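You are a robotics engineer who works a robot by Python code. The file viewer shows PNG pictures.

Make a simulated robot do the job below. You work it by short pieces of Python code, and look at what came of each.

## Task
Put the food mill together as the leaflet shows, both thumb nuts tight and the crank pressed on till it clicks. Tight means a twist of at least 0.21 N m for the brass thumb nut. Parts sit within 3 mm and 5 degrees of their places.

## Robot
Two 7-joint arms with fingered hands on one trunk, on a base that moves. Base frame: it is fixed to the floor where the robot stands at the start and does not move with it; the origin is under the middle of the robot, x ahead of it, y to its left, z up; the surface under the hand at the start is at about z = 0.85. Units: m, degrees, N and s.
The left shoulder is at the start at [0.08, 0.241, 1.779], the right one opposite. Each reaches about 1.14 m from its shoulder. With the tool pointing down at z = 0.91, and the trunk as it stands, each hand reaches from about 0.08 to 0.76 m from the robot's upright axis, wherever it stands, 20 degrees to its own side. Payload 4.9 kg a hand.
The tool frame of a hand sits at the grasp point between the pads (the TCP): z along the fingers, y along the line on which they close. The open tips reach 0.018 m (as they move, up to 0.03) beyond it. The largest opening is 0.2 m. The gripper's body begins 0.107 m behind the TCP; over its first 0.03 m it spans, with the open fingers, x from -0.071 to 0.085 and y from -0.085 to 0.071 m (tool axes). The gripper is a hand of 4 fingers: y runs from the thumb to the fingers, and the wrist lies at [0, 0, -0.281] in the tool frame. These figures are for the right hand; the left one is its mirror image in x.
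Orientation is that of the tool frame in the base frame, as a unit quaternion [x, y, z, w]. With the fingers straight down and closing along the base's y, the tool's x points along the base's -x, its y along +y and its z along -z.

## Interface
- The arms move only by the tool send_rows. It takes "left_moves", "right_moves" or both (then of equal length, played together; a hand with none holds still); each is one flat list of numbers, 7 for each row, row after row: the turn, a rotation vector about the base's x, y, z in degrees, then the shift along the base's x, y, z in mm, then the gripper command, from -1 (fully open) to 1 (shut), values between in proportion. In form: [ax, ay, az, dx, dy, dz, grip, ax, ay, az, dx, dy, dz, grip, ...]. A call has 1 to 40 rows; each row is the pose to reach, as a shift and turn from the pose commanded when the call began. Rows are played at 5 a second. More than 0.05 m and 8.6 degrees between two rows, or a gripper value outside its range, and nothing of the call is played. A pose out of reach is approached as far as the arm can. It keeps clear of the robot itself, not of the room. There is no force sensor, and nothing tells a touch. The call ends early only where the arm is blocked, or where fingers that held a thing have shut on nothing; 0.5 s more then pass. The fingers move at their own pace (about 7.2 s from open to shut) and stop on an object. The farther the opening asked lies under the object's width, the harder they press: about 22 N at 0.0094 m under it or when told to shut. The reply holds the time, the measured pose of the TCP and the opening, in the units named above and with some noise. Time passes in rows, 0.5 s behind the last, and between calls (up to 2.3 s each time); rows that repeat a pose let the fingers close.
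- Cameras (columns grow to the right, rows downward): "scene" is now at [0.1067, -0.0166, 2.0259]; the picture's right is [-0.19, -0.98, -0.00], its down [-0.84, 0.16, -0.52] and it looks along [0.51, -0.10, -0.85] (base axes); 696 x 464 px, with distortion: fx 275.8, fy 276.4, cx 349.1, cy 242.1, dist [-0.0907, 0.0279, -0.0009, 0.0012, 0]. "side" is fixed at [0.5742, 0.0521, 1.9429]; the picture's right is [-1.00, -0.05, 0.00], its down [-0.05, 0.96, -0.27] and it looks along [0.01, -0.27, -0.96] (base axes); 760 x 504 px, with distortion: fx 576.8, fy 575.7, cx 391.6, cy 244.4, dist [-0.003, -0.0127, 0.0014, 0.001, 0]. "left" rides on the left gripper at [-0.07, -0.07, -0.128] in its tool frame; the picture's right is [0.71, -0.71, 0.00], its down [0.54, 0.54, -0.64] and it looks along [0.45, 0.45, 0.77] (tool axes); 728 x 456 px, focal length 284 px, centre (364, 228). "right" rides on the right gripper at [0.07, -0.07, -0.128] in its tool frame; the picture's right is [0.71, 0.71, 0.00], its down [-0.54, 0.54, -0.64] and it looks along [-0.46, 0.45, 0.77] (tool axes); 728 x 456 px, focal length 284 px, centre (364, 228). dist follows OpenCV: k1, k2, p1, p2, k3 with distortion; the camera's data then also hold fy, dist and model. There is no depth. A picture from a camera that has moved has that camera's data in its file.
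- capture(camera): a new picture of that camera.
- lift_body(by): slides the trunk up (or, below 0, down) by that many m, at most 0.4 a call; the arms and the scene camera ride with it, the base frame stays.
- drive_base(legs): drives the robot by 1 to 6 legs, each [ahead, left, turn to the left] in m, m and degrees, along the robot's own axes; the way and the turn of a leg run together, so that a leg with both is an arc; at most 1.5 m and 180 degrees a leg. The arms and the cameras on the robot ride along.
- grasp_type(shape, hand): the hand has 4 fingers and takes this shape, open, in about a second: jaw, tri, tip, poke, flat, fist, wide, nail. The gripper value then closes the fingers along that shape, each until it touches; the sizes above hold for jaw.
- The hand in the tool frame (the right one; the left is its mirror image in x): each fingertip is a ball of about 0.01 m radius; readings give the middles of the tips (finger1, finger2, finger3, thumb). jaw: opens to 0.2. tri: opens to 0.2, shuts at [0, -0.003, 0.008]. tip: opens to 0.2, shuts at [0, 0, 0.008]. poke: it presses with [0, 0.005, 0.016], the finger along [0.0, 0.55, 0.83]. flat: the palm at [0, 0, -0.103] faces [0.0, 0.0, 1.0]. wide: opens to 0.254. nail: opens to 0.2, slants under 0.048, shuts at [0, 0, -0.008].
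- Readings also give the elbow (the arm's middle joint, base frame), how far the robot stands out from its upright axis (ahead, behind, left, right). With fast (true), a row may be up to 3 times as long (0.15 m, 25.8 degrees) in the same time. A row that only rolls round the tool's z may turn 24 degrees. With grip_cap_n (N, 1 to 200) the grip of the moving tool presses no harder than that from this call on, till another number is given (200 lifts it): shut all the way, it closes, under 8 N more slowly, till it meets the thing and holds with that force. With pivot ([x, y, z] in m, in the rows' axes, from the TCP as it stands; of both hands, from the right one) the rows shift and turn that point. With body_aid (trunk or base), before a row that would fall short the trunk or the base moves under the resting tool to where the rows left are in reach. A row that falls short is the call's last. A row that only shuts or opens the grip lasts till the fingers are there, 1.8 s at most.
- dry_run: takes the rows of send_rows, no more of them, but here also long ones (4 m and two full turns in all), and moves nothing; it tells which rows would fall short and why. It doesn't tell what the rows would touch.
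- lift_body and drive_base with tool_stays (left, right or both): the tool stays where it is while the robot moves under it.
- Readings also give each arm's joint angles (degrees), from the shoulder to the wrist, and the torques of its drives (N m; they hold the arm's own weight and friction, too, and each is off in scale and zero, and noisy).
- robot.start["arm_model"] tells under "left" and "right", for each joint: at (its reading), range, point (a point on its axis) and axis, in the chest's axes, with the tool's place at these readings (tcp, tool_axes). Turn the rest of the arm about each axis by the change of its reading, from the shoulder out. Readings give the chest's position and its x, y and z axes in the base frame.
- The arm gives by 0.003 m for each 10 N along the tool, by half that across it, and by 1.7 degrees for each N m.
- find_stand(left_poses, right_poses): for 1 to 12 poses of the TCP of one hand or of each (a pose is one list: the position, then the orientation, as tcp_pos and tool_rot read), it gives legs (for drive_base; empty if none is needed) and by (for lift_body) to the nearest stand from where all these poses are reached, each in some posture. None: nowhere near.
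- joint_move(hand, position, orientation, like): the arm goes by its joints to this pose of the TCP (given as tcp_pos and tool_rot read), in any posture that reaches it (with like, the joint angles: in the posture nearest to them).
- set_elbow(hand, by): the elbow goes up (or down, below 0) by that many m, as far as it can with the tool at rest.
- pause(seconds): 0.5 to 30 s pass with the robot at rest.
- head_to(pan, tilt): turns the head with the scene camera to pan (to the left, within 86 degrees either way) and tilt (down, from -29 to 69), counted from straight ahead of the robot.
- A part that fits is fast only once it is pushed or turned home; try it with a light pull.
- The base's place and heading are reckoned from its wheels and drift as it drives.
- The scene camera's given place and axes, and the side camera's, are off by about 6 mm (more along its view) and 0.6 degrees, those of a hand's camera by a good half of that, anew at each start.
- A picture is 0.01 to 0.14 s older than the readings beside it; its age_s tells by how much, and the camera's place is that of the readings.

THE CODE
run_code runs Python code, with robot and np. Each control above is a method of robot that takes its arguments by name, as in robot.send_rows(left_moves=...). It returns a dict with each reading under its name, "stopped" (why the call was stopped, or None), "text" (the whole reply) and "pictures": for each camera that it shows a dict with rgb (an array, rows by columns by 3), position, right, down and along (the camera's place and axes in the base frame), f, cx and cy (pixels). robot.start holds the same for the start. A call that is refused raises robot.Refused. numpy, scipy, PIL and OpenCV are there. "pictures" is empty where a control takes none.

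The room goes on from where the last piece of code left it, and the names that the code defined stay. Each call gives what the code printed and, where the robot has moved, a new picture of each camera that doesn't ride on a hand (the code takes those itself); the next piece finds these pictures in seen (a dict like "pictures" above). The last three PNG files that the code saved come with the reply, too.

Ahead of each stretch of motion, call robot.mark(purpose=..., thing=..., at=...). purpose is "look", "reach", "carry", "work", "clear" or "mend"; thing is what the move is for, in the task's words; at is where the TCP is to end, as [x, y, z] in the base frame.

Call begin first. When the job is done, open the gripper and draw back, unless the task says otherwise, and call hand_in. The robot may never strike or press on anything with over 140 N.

Request:
begin()

```text
The code runs in /workdir/runs/start0.
clock: 0.0
left_tcp_pos: [0.6642, 0.1316, 1.2301]
left_tool_rot: [0.0, 1.0, 0.0, -0.001]
left_width: 0.2
left_shape: jaw
left_fingertips: [[-0.1096, -0.0001, 0.0079], [0.0004, 0.1097, 0.0086], [0.1102, -0.0001, 0.0074], [0.0007, -0.1104, 0.0083]]
left_joint angles: [-12.0, 21.0, 1.9, 94.0, -0.8, -114.8, 99.9]
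left_joint torques: [-1.65, 27.48, 2.47, 11.31, 0.28, -0.06, -0.51]
left_elbow: [0.2763, 0.2027, 1.377]
right_tcp_pos: [0.4655, -0.3588, 1.1759]
right_tool_rot: [0.0, 1.0, 0.001, 0.0]
right_width: 0.2
right_shape: jaw
right_fingertips: [[0.1087, 0.0002, 0.0084], [0.0003, 0.1084, 0.0087], [-0.1094, -0.0003, 0.0082], [0.0001, -0.11, 0.0077]]
right_joint angles: [-82.1, -39.5, 68.5, 118.5, 36.8, -99.3, -63.8]
right_joint torques: [0.17, -13.22, 8.9, 10.81, 0.0, -0.05, -0.04]
right_elbow: [0.0795, -0.5156, 1.4262]
trunk travel left (down, up): [-0.797, 0.043]
robot x, y, heading: [0.0009, 0.0036, 0.2]
stands out: [0.786, 0.3, 0.331, 0.609]
chest position: [0.0077, -0.0031, 1.7781]
chest axes: [[1.0, 0.0, -0.0033], [0.0, 1.0, 0.0014], [0.0033, -0.0014, 1.0]]
head pan, tilt: [-11.1, 58.5]
at 0 s; pictures: scene, side
```

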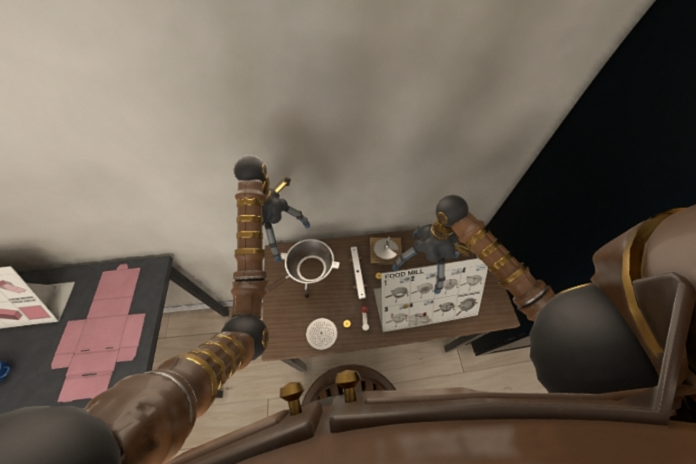

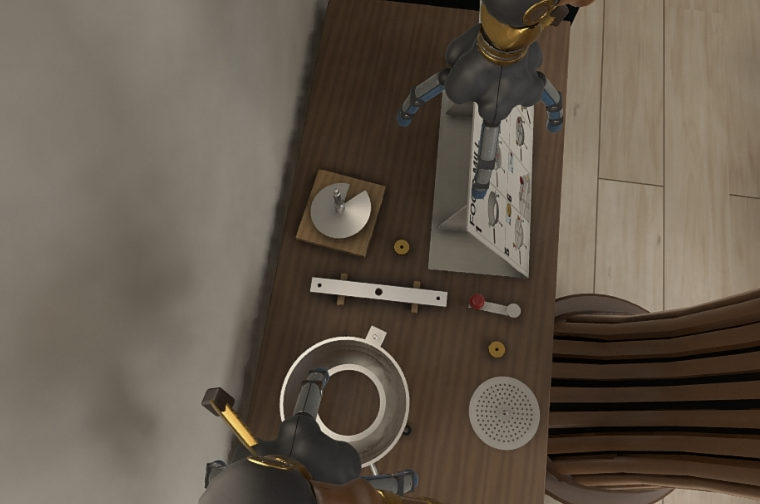

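```python
from PIL import Image
import cv2, json
print(robot.start.keys())
for k,v in robot.start.items():
    if k not in ('pictures','text'): print(k, v)
def save(p,name,crop=None,scale=1):
    im=Image.fromarray(p['rgb'] if isinstance(p,dict) else p)
    if crop: im=im.crop(crop)
    if scale!=1: im=im.resize((int(im.width*scale),int(im.height*scale)),Image.LANCZOS)
    im.save(name)
P={}
for c in ['scene','side','left','right']:
    r=robot.capture(camera=c); P[c]=r['pictures'][c]
    print(c,{k:v for k,v in P[c].items() if k!='rgb'})
save(P['scene'],'a.png',(270,220,510,360),5)
save(P['left'],'b.png',None,2)
save(P['right'],'c.png',None,2)
```

```text
dict_keys(['stopped', 'text', 'clock', 'left_tcp_pos', 'left_tool_rot', 'left_width', 'left_shape', 'left_fingertips', 'left_joint angles', 'left_joint torques', 'left_elbow', 'right_tcp_pos', 'right_tool_rot', 'right_width', 'right_shape', 'right_fingertips', 'right_joint angles', 'right_joint torques', 'right_elbow', 'trunk travel left (down, up)', 'robot x, y, heading', 'stands out', 'chest position', 'chest axes', 'head pan, tilt', 'pictures', 'arm_model'])
stopped None
clock 0.0
left_tcp_pos [0.6642, 0.1316, 1.2301]
left_tool_rot [0.0, 1.0, 0.0, -0.001]
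left_width 0.2
left_shape jaw
left_fingertips [[-0.1096, -0.0001, 0.0079], [0.0004, 0.1097, 0.0086], [0.1102, -0.0001, 0.0074], [0.0007, -0.1104, 0.0083]]
left_joint angles [-12.0, 21.0, 1.9, 94.0, -0.8, -114.8, 99.9]
left_joint torques [-1.65, 27.48, 2.47, 11.31, 0.28, -0.06, -0.51]
left_elbow [0.2763, 0.2027, 1.377]
right_tcp_pos [0.4655, -0.3588, 1.1759]
right_tool_rot [0.0, 1.0, 0.001, 0.0]
right_width 0.2
right_shape jaw
right_fingertips [[0.1087, 0.0002, 0.0084], [0.0003, 0.1084, 0.0087], [-0.1094, -0.0003, 0.0082], [0.0001, -0.11, 0.0077]]
right_joint angles [-82.1, -39.5, 68.5, 118.5, 36.8, -99.3, -63.8]
right_joint torques [0.17, -13.22, 8.9, 10.81, 0.0, -0.05, -0.04]
right_elbow [0.0795, -0.5156, 1.4262]
trunk travel left (down, up) [-0.797, 0.043]
robot x, y, heading [0.0009, 0.0036, 0.2]
stands out [0.786, 0.3, 0.331, 0.609]
chest position [0.0077, -0.0031, 1.7781]
chest axes [[1.0, 0.0, -0.0033], [0.0, 1.0, 0.0014], [0.0033, -0.0014, 1.0]]
head pan, tilt [-11.1, 58.5]
arm_model {'left': {'at': [-12.02, 20.96, 1.94, 94.0, -0.76, -114.82, 99.89], 'range': [[-107.0, 107.0], [-66.0, 124.0], [-147.0, 147.0], [2.0, 147.0], [-164.0, 164.0], [-115.0, 115.0], [-172.0, 172.0]], 'point': [[0.0738, 0.2437, 0.1104], [0.0742, 0.2435, 0.0], [0.1215, 0.2333, -0.1251], [0.27, 0.2029, -0.4021], [0.4051, 0.1789, -0.3834], [0.6554, 0.1354, -0.2642], [0.6558, 0.1352, -0.3342]], 'axis': [[-0.0033, 0.0014, 1.0], [-0.2083, -0.9781, 0.0007], [-0.3529, 0.0758, 0.9326], [-0.1772, -0.9841, 0.013], [-0.8919, 0.155, -0.4249], [-0.1717, -0.9852, 0.001], [-0.0054, 0.0019, 1.0]], 'slides': [False, False, False, False, False, False, False], 'tcp': [0.6569, 0.1348, -0.5449], 'tool_axes': [[-1.0, 0.0, -0.0054], [0.0, 1.0, -0.0019], [0.0054, -0.0019, -1.0]]}, 'right': {'at': [-82.13, -39.54, 68.49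, 118.55, 36.83, -99.32, -63.8], 'range': [[-107.0, 107.0], [-66.0, 124.0], [-147.0, 147.0], [2.0, 147.0], [-164.0, 164.0], [-115.0, 115.0], [-172.0, 172.0]], 'point': [[0.0738, -0.2382, 0.111], [0.0742, -0.2384, 0.0007], [0.0628, -0.3231, -0.1026], [0.0761, -0.5146, -0.3534], [0.2089, -0.477, -0.3641], [0.4572, -0.3547, -0.3176], [0.4576, -0.3548, -0.3876]], 'axis': [[0.0033, -0.0014, -1.0], [0.9906, -0.137, 0.0034], [-0.0847, -0.6317, -0.7706], [0.263, -0.7601, 0.5942], [0.8847, 0.4357, 0.1657], [0.4412, -0.8974, 0.0039], [0.0052, -0.0017, -1.0]], 'slides': [False, False, False, False, False, False, False], 'tcp': [0.4587, -0.3552, -0.5983], 'tool_axes': [[-1.0, 0.0003, -0.0052], [0.0003, 1.0, -0.0017], [0.0052, -0.0017, -1.0]]}}
scene {'position': array([ 0.1067, -0.0166,  2.0259]), 'right': array([-1.924e-01, -9.813e-01, -8.000e-04]), 'down': array([-0.8384,  0.1648, -0.5196]), 'along': array([ 0.51  , -0.0993, -0.8544]), 'f': 275.8, 'cx': 349.1, 'cy': 242.1, 'fy': 276.4, 'dist': array([-0.0907,  0.0279, -0.0009,  0.0012,  0.    ]), 'model': 'radial', 'age_s': 0.037}
side {'position': array([0.5742, 0.0521, 1.9429]), 'right': array([-0.9989, -0.0474,  0.    ]), 'down': array([-0.0456,  0.9609, -0.2732]), 'along': array([ 0.013 , -0.2729, -0.9619]), 'f': 576.8, 'cx': 391.6, 'cy': 244.4, 'fy': 575.7, 'dist': array([-0.003 , -0.0127,  0.0014,  0.001 ,  0.    ]), 'model': 'radial', 'age_s': 0.049}
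left {'position': array([0.734 , 0.0624, 1.3582]), 'right': array([-7.066e-01, -7.076e-01, -2.000e-04]), 'down': array([-0.5413,  0.5403,  0.6444]), 'along': array([-0.4559,  0.4553, -0.7648]), 'f': 284.4, 'cx': 364.0, 'cy': 228.0, 'age_s': 0.049}
right {'position': array([ 0.3968, -0.4291,  1.3057]), 'right': array([-7.070e-01,  7.072e-01, -2.000e-04]), 'down': array([0.5418, 0.5418, 0.6426]), 'along': array([ 0.4546,  0.4543, -0.7662]), 'f': 284.4, 'cx': 364.0, 'cy': 228.0, 'age_s': 0.041}
at 0 s; pictures: a.png, b.png, c.png
```

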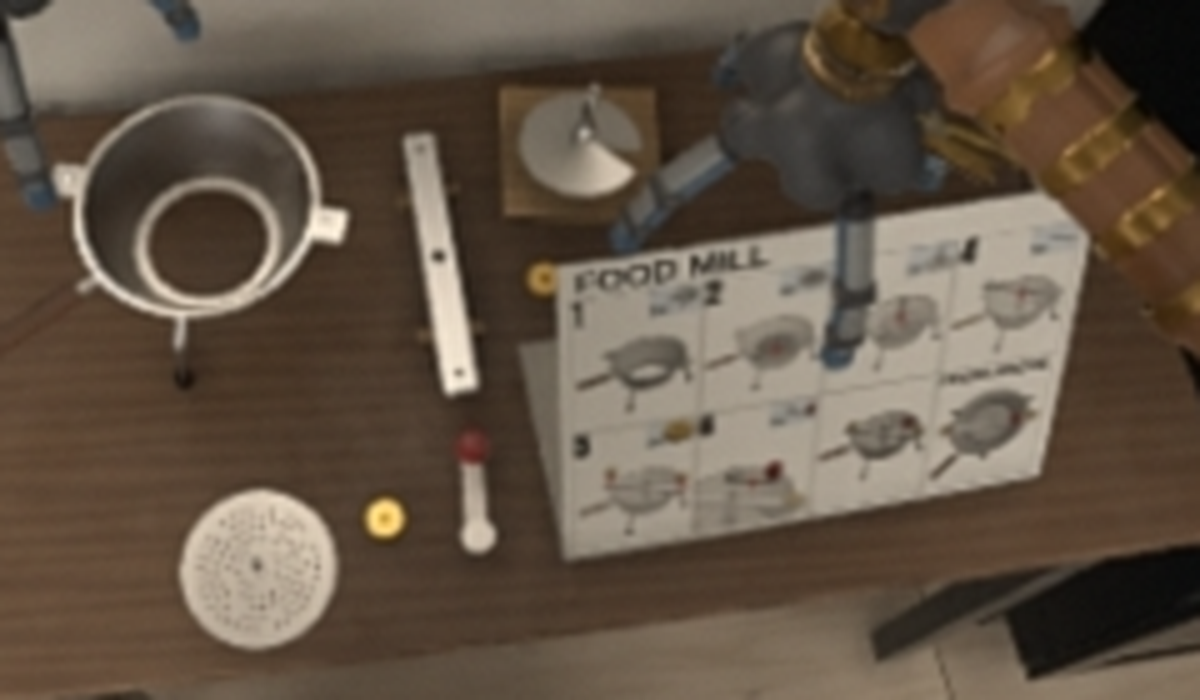

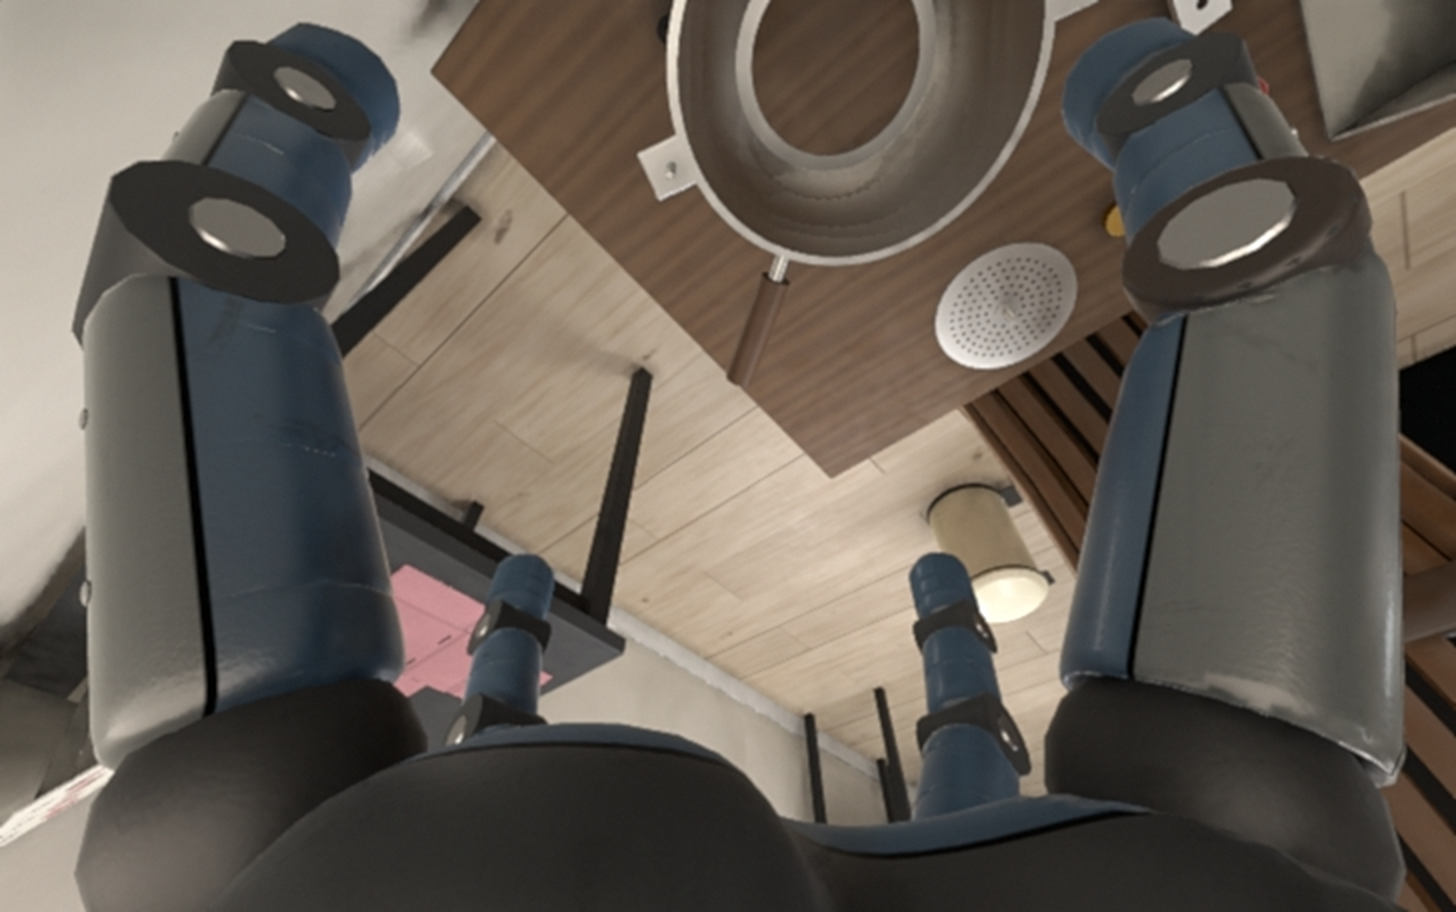

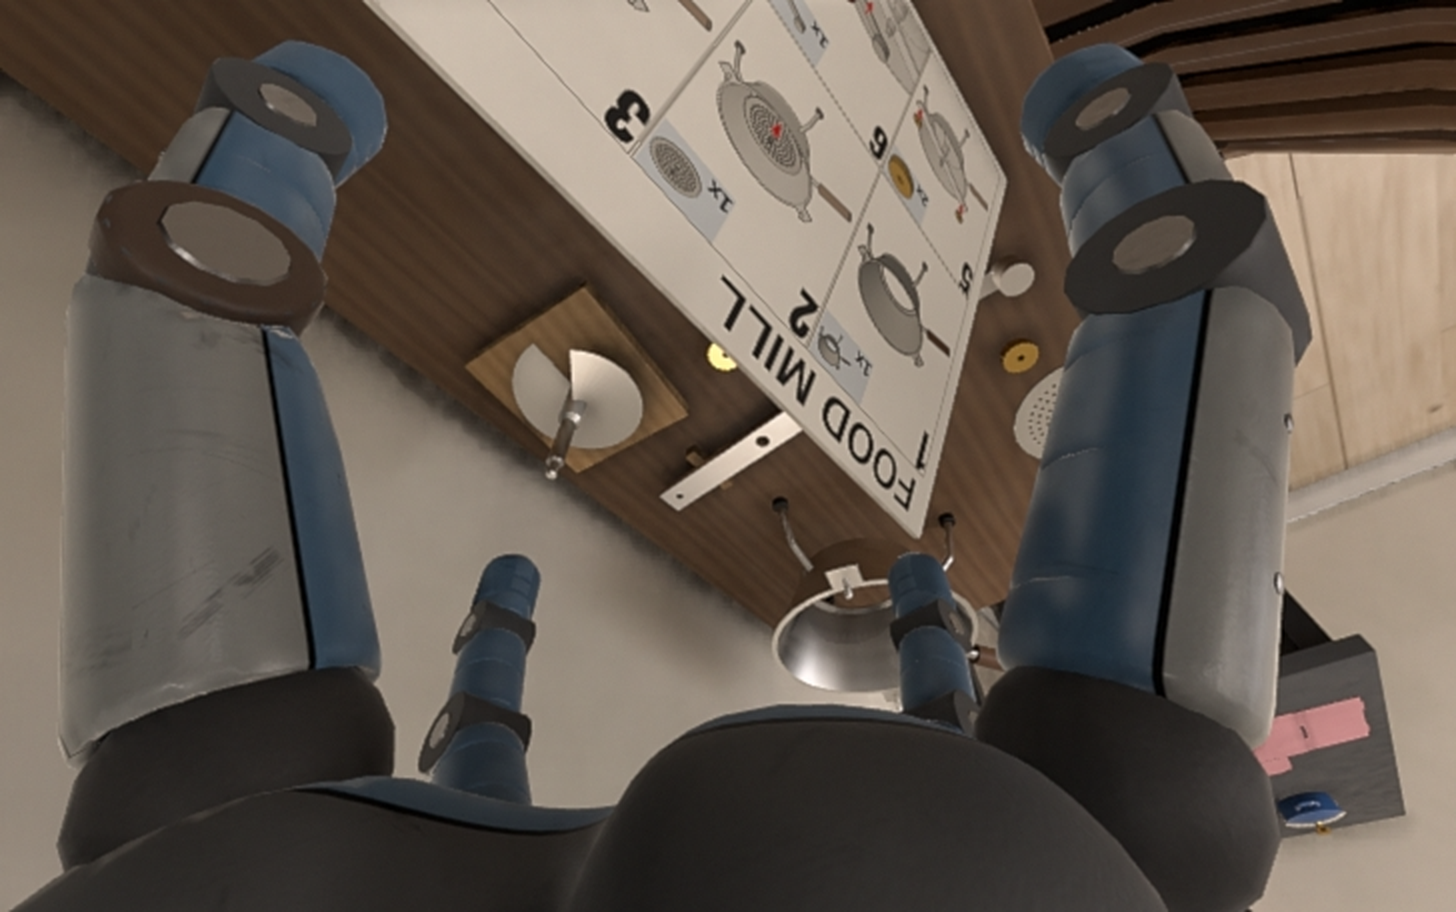

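```python
def cap(c,n=6):
    ps=[robot.capture(camera=c)['pictures'][c] for _ in range(n)]
    p=dict(ps[-1]); p['rgb']=np.mean([q['rgb'].astype(float) for q in ps],0).round().astype(np.uint8)
    for k in ['position','right','down','along']:
        p[k]=np.mean([q[k] for q in ps],0)
    return p
P0={c:cap(c,8) for c in ['scene','side','left','right']}
print(robot.capture(camera='side')['text'])
save(P0['side'],'a.png',(270,150,560,340),5)
save(P0['side'],'b.png',(260,300,560,504),5)
save(P0['scene'],'c.png',(370,250,500,340),10)
```

```text
taken
at 0 s; pictures: a.png, b.png, c.png
```

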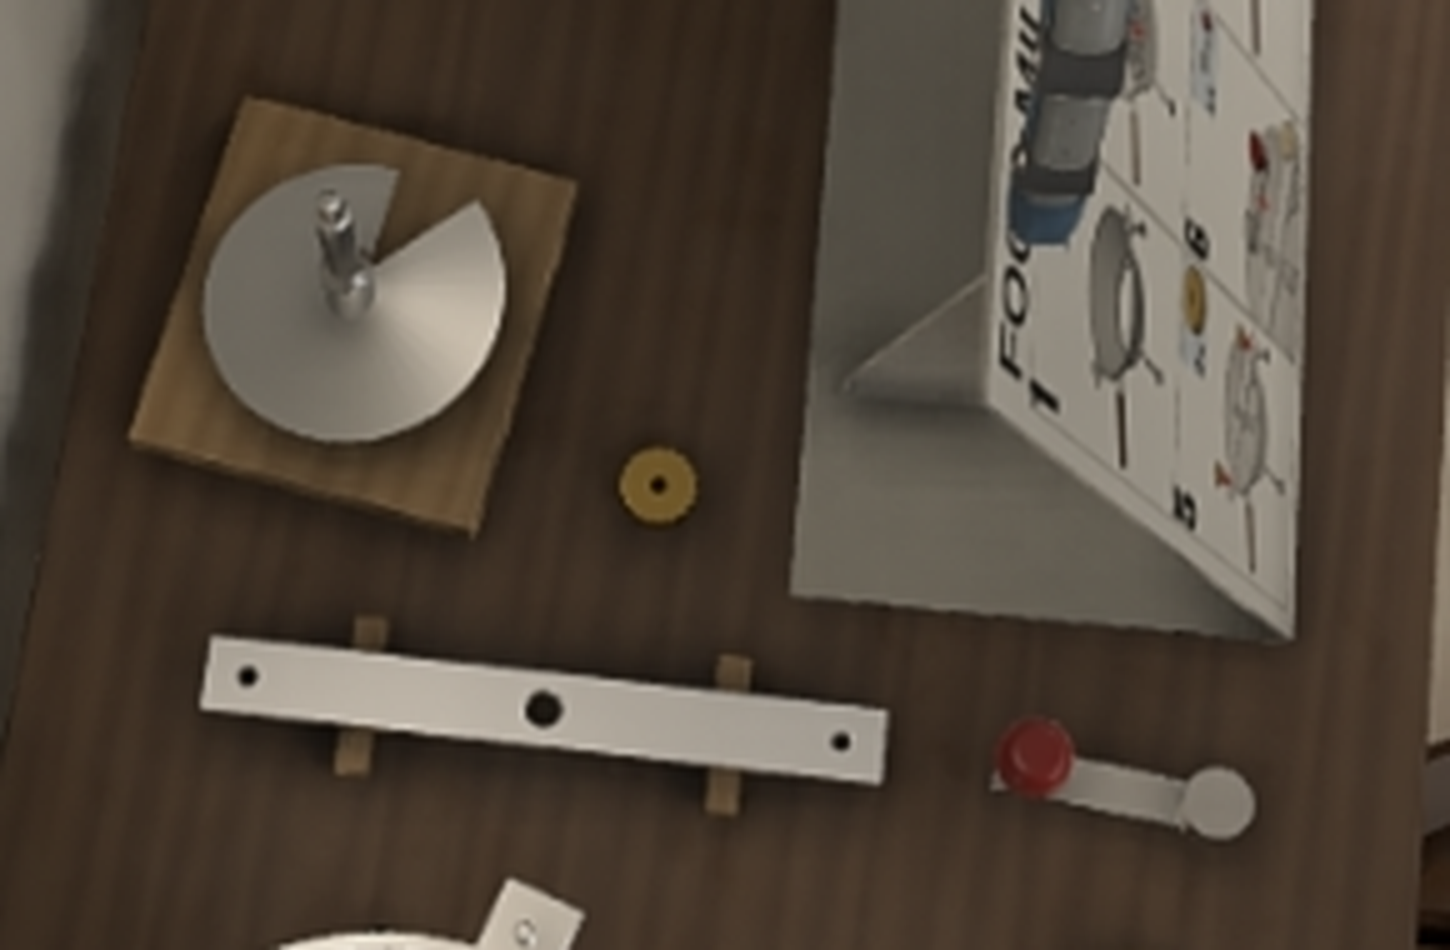

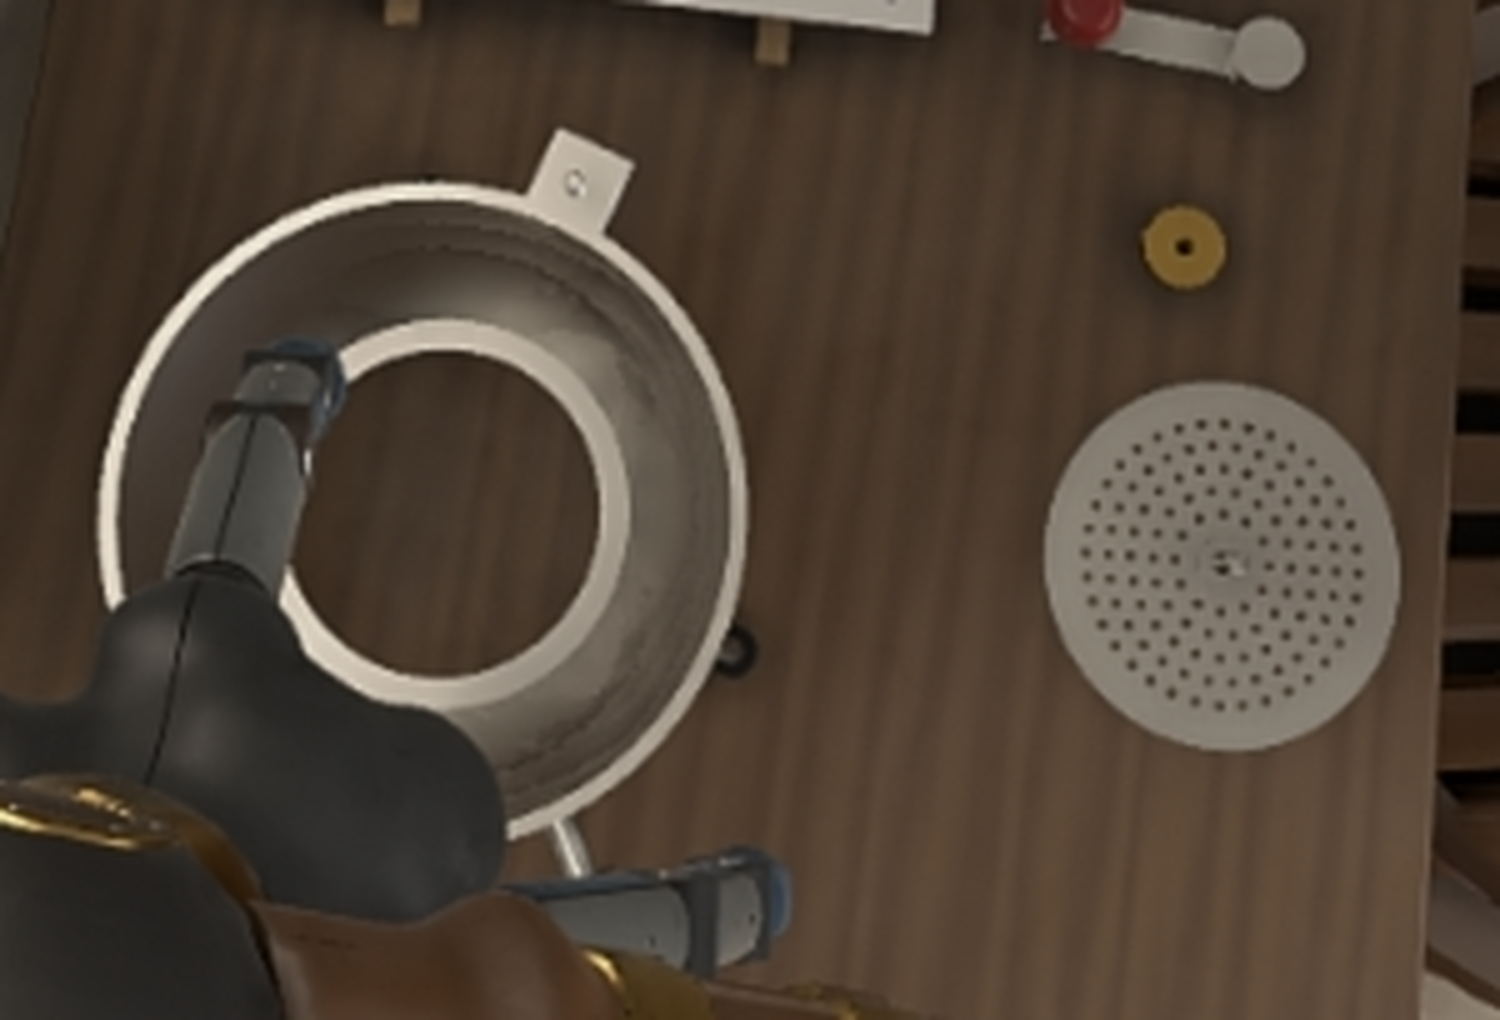

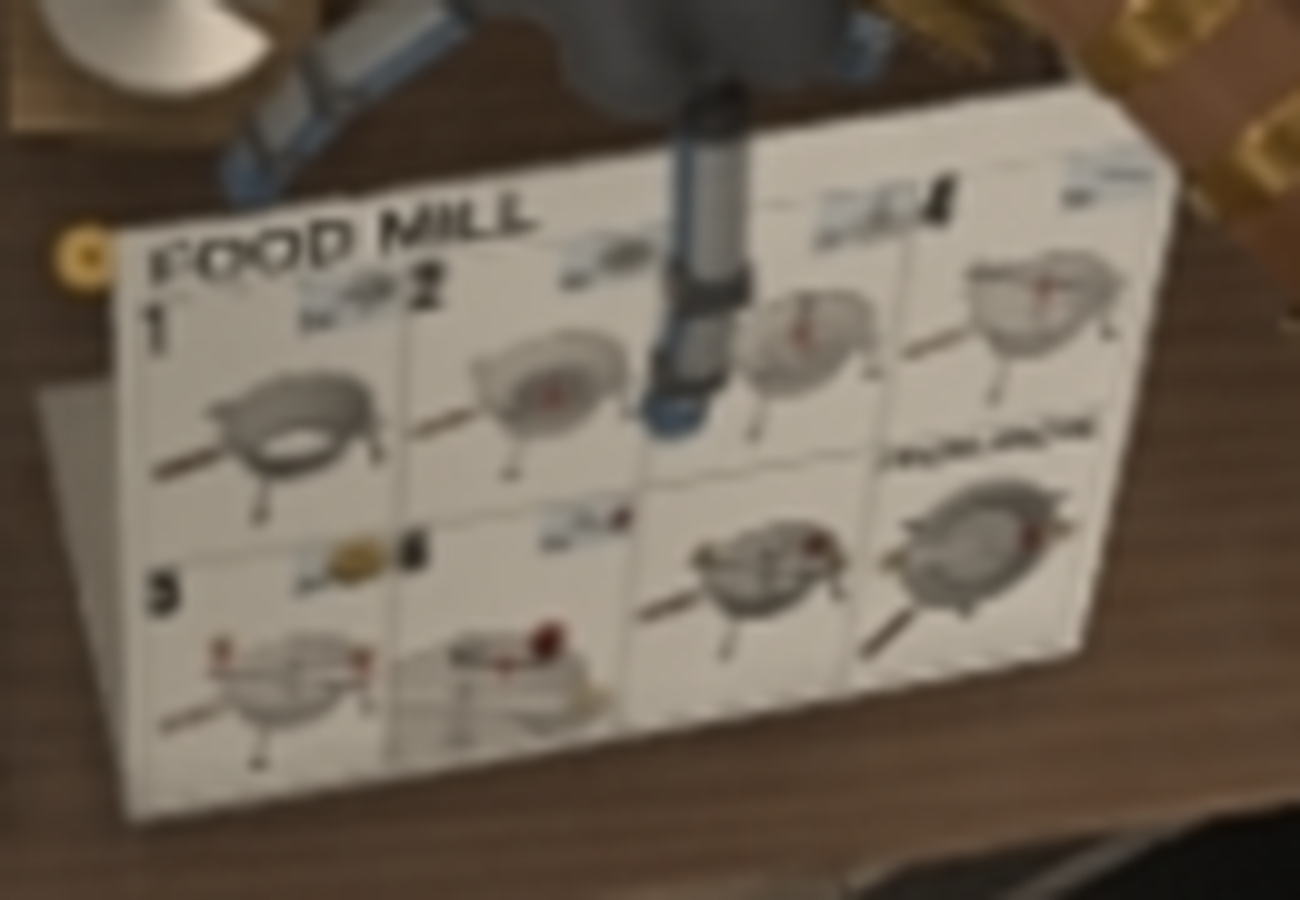

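```python
from scipy.spatial.transform import Rotation as Rot
from scipy.optimize import least_squares
np.set_printoptions(precision=4,suppress=True,linewidth=160)
def KD(p):
    K=np.array([[p['f'],0,p['cx']],[0,p.get('fy',p['f']),p['cy']],[0,0,1.]]); D=np.array(p.get('dist',np.zeros(5)),float); return K,D
def RM(p):
    R=np.array([p['right'],p['down'],p['along']],float); U,_,V=np.linalg.svd(R); return U@V
def ray(p,uv):
    K,D=KD(p); x=cv2.undistortPoints(np.array([[uv]],float),K,D)[0,0]
    d=RM(p).T@np.array([x[0],x[1],1]); return np.array(p['position'],float),d/np.linalg.norm(d)
def proj(p,X):
    K,D=KD(p); X=np.atleast_2d(np.array(X,float)); Y=(X-p['position'])@RM(p).T
    uv=cv2.projectPoints(Y.reshape(-1,1,3),np.zeros(3),np.zeros(3),K,D)[0].reshape(-1,2); return uv if len(uv)>1 else uv[0]
def onz(p,uv,z):
    o,d=ray(p,uv); return o+d*(z-o[2])/d[2]
def tri(obs):
    A=np.zeros((3,3));b=np.zeros(3)
    for p,uv in obs:
        o,d=ray(p,uv);M=np.eye(3)-np.outer(d,d);A+=M;b+=M@o
    X=np.linalg.solve(A,b)
    return X,[np.round(proj(p,X)-uv,1) for p,uv in obs]
def cc(crop,s,x,y): return np.array([crop[0]+x/s-0.5,crop[1]+y/s-0.5])
S=P0['side'];C=P0['scene'];L=P0['left'];R_=P0['right']
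sa=lambda x,y:cc((270,150),5,x,y); sb=lambda x,y:cc((260,300),5,x,y); sc=lambda x,y:cc((270,220),5,x,y); h=lambda x,y:cc((0,0),2,x,y)
items={
'nut far':[(S,sa(658,485)),(C,sc(545,279))],
'nut near':[(S,sb(1185,246)),(C,sc(385,518)),(R_,h(1021,355))],
'bridge c':[(S,sa(543,709)),(C,sc(439,256)),(R_,h(762,441))],
'bridge far':[(S,sa(248,677)),(C,sc(420,149)),(R_,h(679,496))],
'bridge near':[(S,sa(841,741)),(C,sc(459,372))],
'shaft top':[(S,sa(331,205)),(C,sc(594,90)),(R_,h(552,472))],
'disc':[(S,sb(1223,565)),(C,sc(258,568)),(L,h(1007,305))],
'hub':[(S,sa(1220,803)),(C,sc(478,537)),(R_,h(1016,279))],
'knob':[(S,sa(1037,755)),(C,sc(473,447))],
'stud R':[(S,sb(575,182)),(C,sc(330,225)),(R_,h(847,586))],
'stud L':[(L,h(672,168)),(C,sc(68,181))],
'lugR corner':[(S,sb(560,128)),(C,sc(349,211)),(R_,h(826,572))],
'lugR corner2':[(S,sb(636,164)),(C,sc(343,244)),(R_,h(857,566))],
'leaf TL':[(S,sa(988,403)),(C,sc(559,266)),(R_,h(921,537))],
'leaf BL':[(S,sa(1294,640)),(C,sc(565,561)),(R_,h(1007,180))],
'block1':[(S,sa(246,97)),(C,sc(655,88)),(R_,h(467,367))],
'block2':[(S,sa(578,183)),(R_,h(584,286))],
'block3':[(S,sa(477,527)),(R_,h(687,414)),(C,sc(505,215))],
}
for k,v in items.items(): print(k,*tri(v))
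save(R_,'a.png',(220,130,420,270),7)
save(R_,'b.png',(370,110,560,360),5)
save(L,'c.png',(300,0,580,200),5)
```

```text
nut far [ 0.5708 -0.2347  0.9289] [array([-0.2, -1.2]), array([-0.5,  0.2])]
nut near [ 0.3965 -0.0654  0.8712] [array([-5.2, -2.1]), array([1. , 2.9]), array([1.1, 4. ])]
bridge c [ 0.6191 -0.1596  0.8784] [array([-5. , -1.5]), array([1.2, 2.8]), array([0.8, 3.8])]
bridge far [ 0.7319 -0.1661  0.8771] [array([-5.6, -1.1]), array([1.3, 2.9]), array([0.9, 3.5])]
bridge near [ 0.5017 -0.1429  0.9303] [array([-0.2, -1.3]), array([-0.5,  0.2])]
shaft top [ 0.7006 -0.3161  0.9848] [array([-5.3, -1. ]), array([1.5, 3.2]), array([0.4, 5.3])]
disc [0.3834 0.0471 0.8677] [array([-5.8, -2.1]), array([0.2, 1.4]), array([0.3, 3.5])]
hub [ 0.366  -0.1375  0.8778] [array([-5.2, -2.2]), array([0.9, 2.6]), array([1.9, 3.8])]
knob [ 0.4335 -0.1392  0.9403] [array([-0.2, -1.3]), array([-0.5,  0.2])]
stud R [ 0.615  -0.061   0.9962] [array([-4.5, -1. ]), array([0.7, 2.1]), array([0.9, 2.6])]
stud L [0.6993 0.1466 1.0113] [array([-2.7,  2.7]), array([1., 0.])]
lugR corner [ 0.6234 -0.0796  0.9895] [array([-5.8, -1.2]), array([1. , 3.1]), array([0.6, 4. ])]
lugR corner2 [ 0.5967 -0.069   0.9901] [array([-5.2, -1.2]), array([0.9, 2.5]), array([1. , 3.2])]
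leaf TL [ 0.4826 -0.2105  1.1221] [array([-5.8, -1.7]), array([1. , 3.7]), array([-0.2,  7.9])]
leaf BL [ 0.3349 -0.2043  0.8684] [array([-5. , -2.6]), array([0.9, 2.5]), array([2. , 4.5])]
block1 [ 0.75   -0.4032  0.8791] [array([-4.3, -1.9]), array([1. , 3.5]), array([-0.8,  5.9])]
block2 [ 0.6099 -0.3762  0.8668] [array([-1.1, -1.2]), array([ 2.1, -0.3])]
block3 [ 0.6489 -0.23    0.875 ] [array([-5.2, -1.5]), array([1.1, 4.3]), array([1.4, 2.9])]
at 0 s; pictures: a.png, b.png, c.png
```

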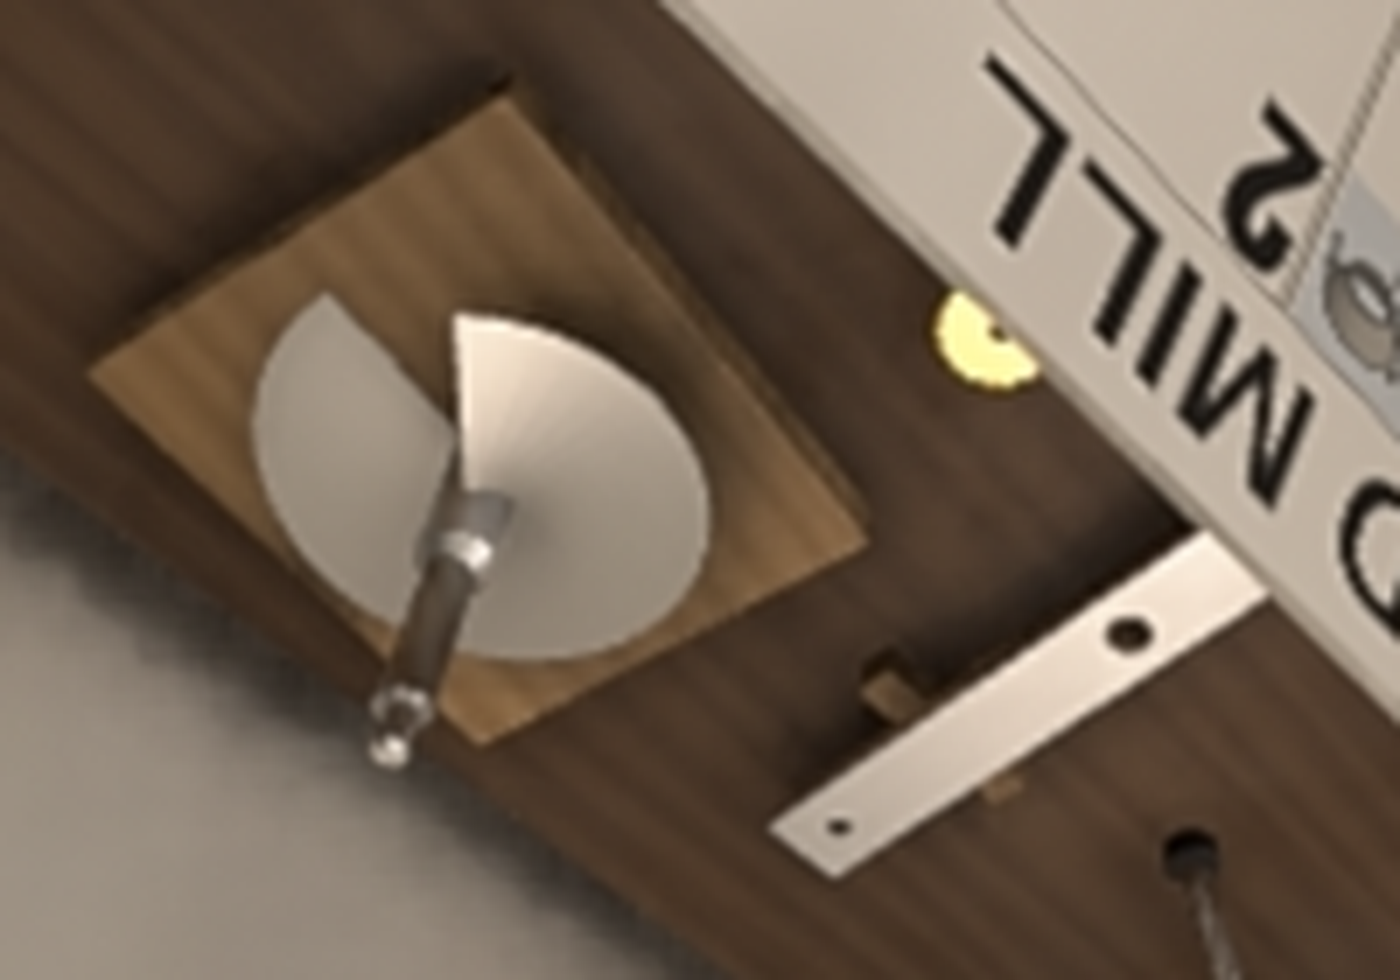

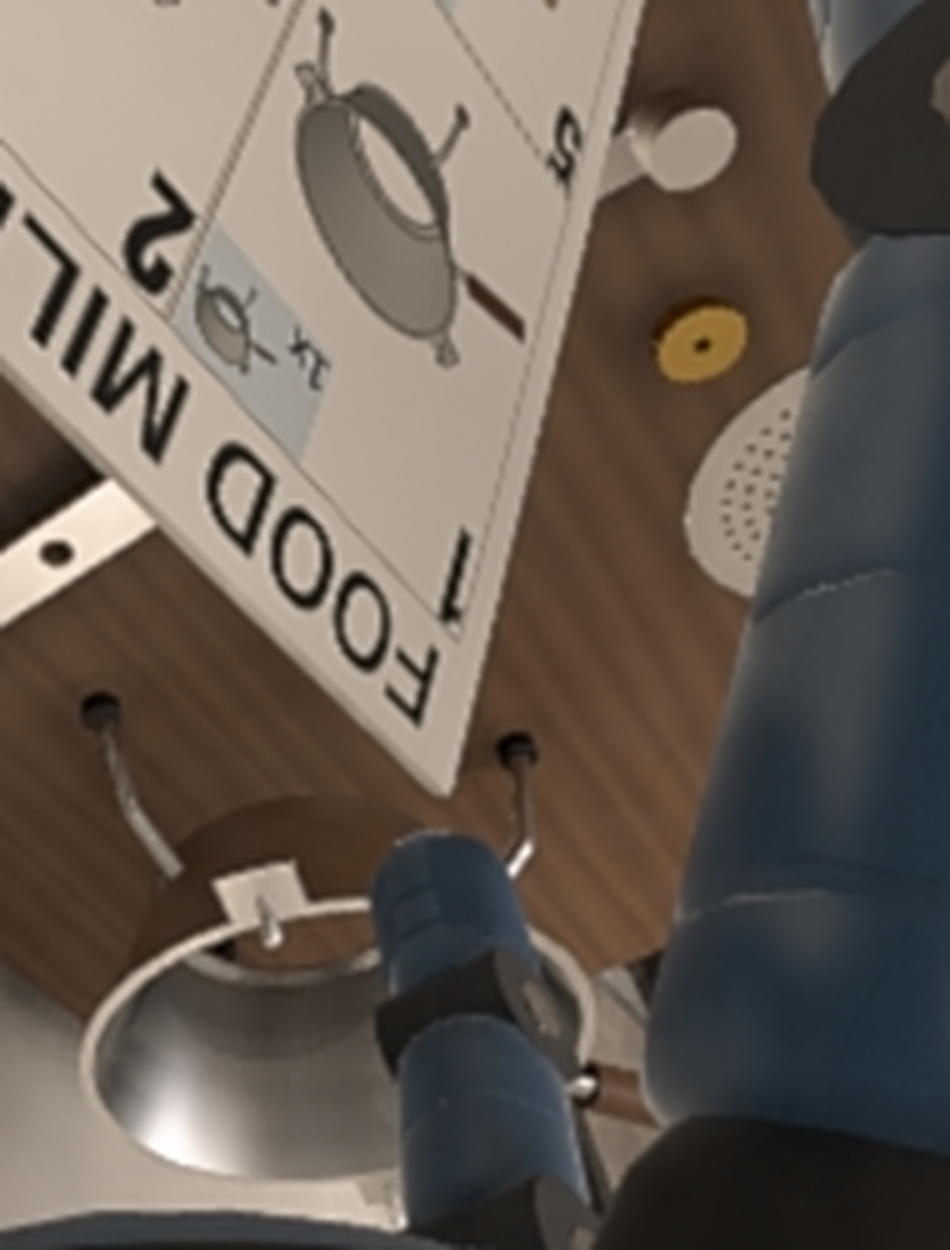

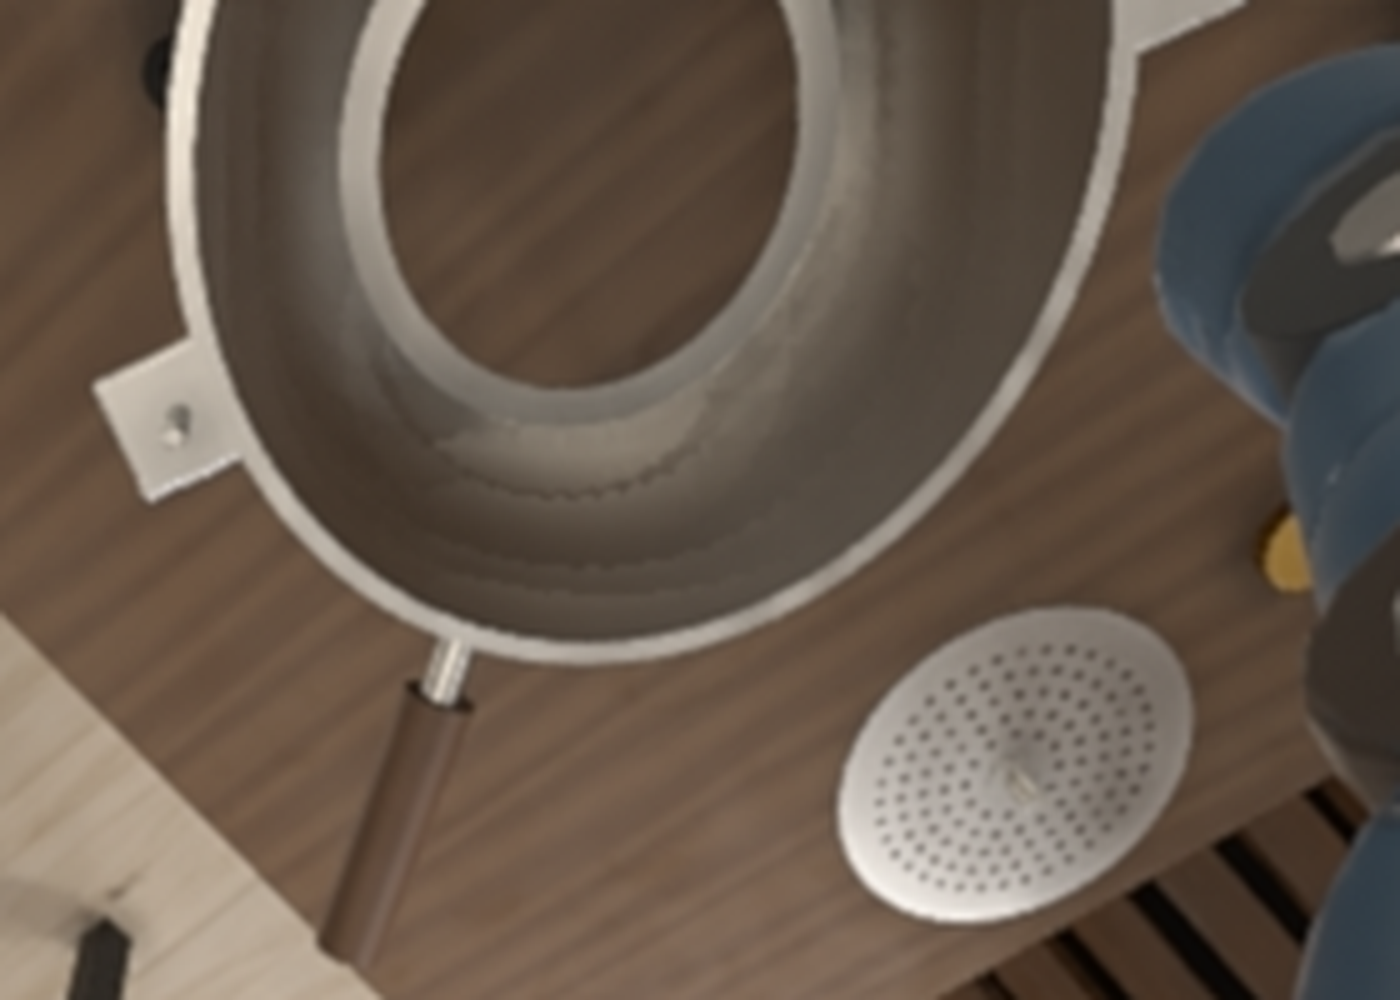

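```python
# leaflet plane from triangulated corners + scene corners
TL=np.array([0.4826,-0.2105,1.1221]);BL=np.array([0.3349,-0.2043,0.8684])
BR=onz(C,sc(1040,475)+[0.9,2.5],0.8684); print(BR, np.linalg.norm(BR-BL), np.linalg.norm(TL-BL))
def rect(p,TL,BL,BR,W=1500,H=1000):
    u,v=np.meshgrid(np.linspace(-.03,1.03,W),np.linspace(-.03,1.03,H))
    X=TL+u[...,None]*(BR-BL)+v[...,None]*(BL-TL)
    uv=proj(p,X.reshape(-1,3)).reshape(H,W,2).astype(np.float32)
    return cv2.remap(p['rgb'],uv[...,0],uv[...,1],cv2.INTER_CUBIC)
save(rect(R_,TL,BL,BR),'a.png'); save(rect(S,TL,BL,BR),'b.png')
save(L,'c.png',(460,110,550,195),12)
```

```text
[ 0.3203 -0.6245  0.8684] 0.4204032084876732 0.29362802999713783
at 0 s; pictures: a.png, b.png, c.png
```

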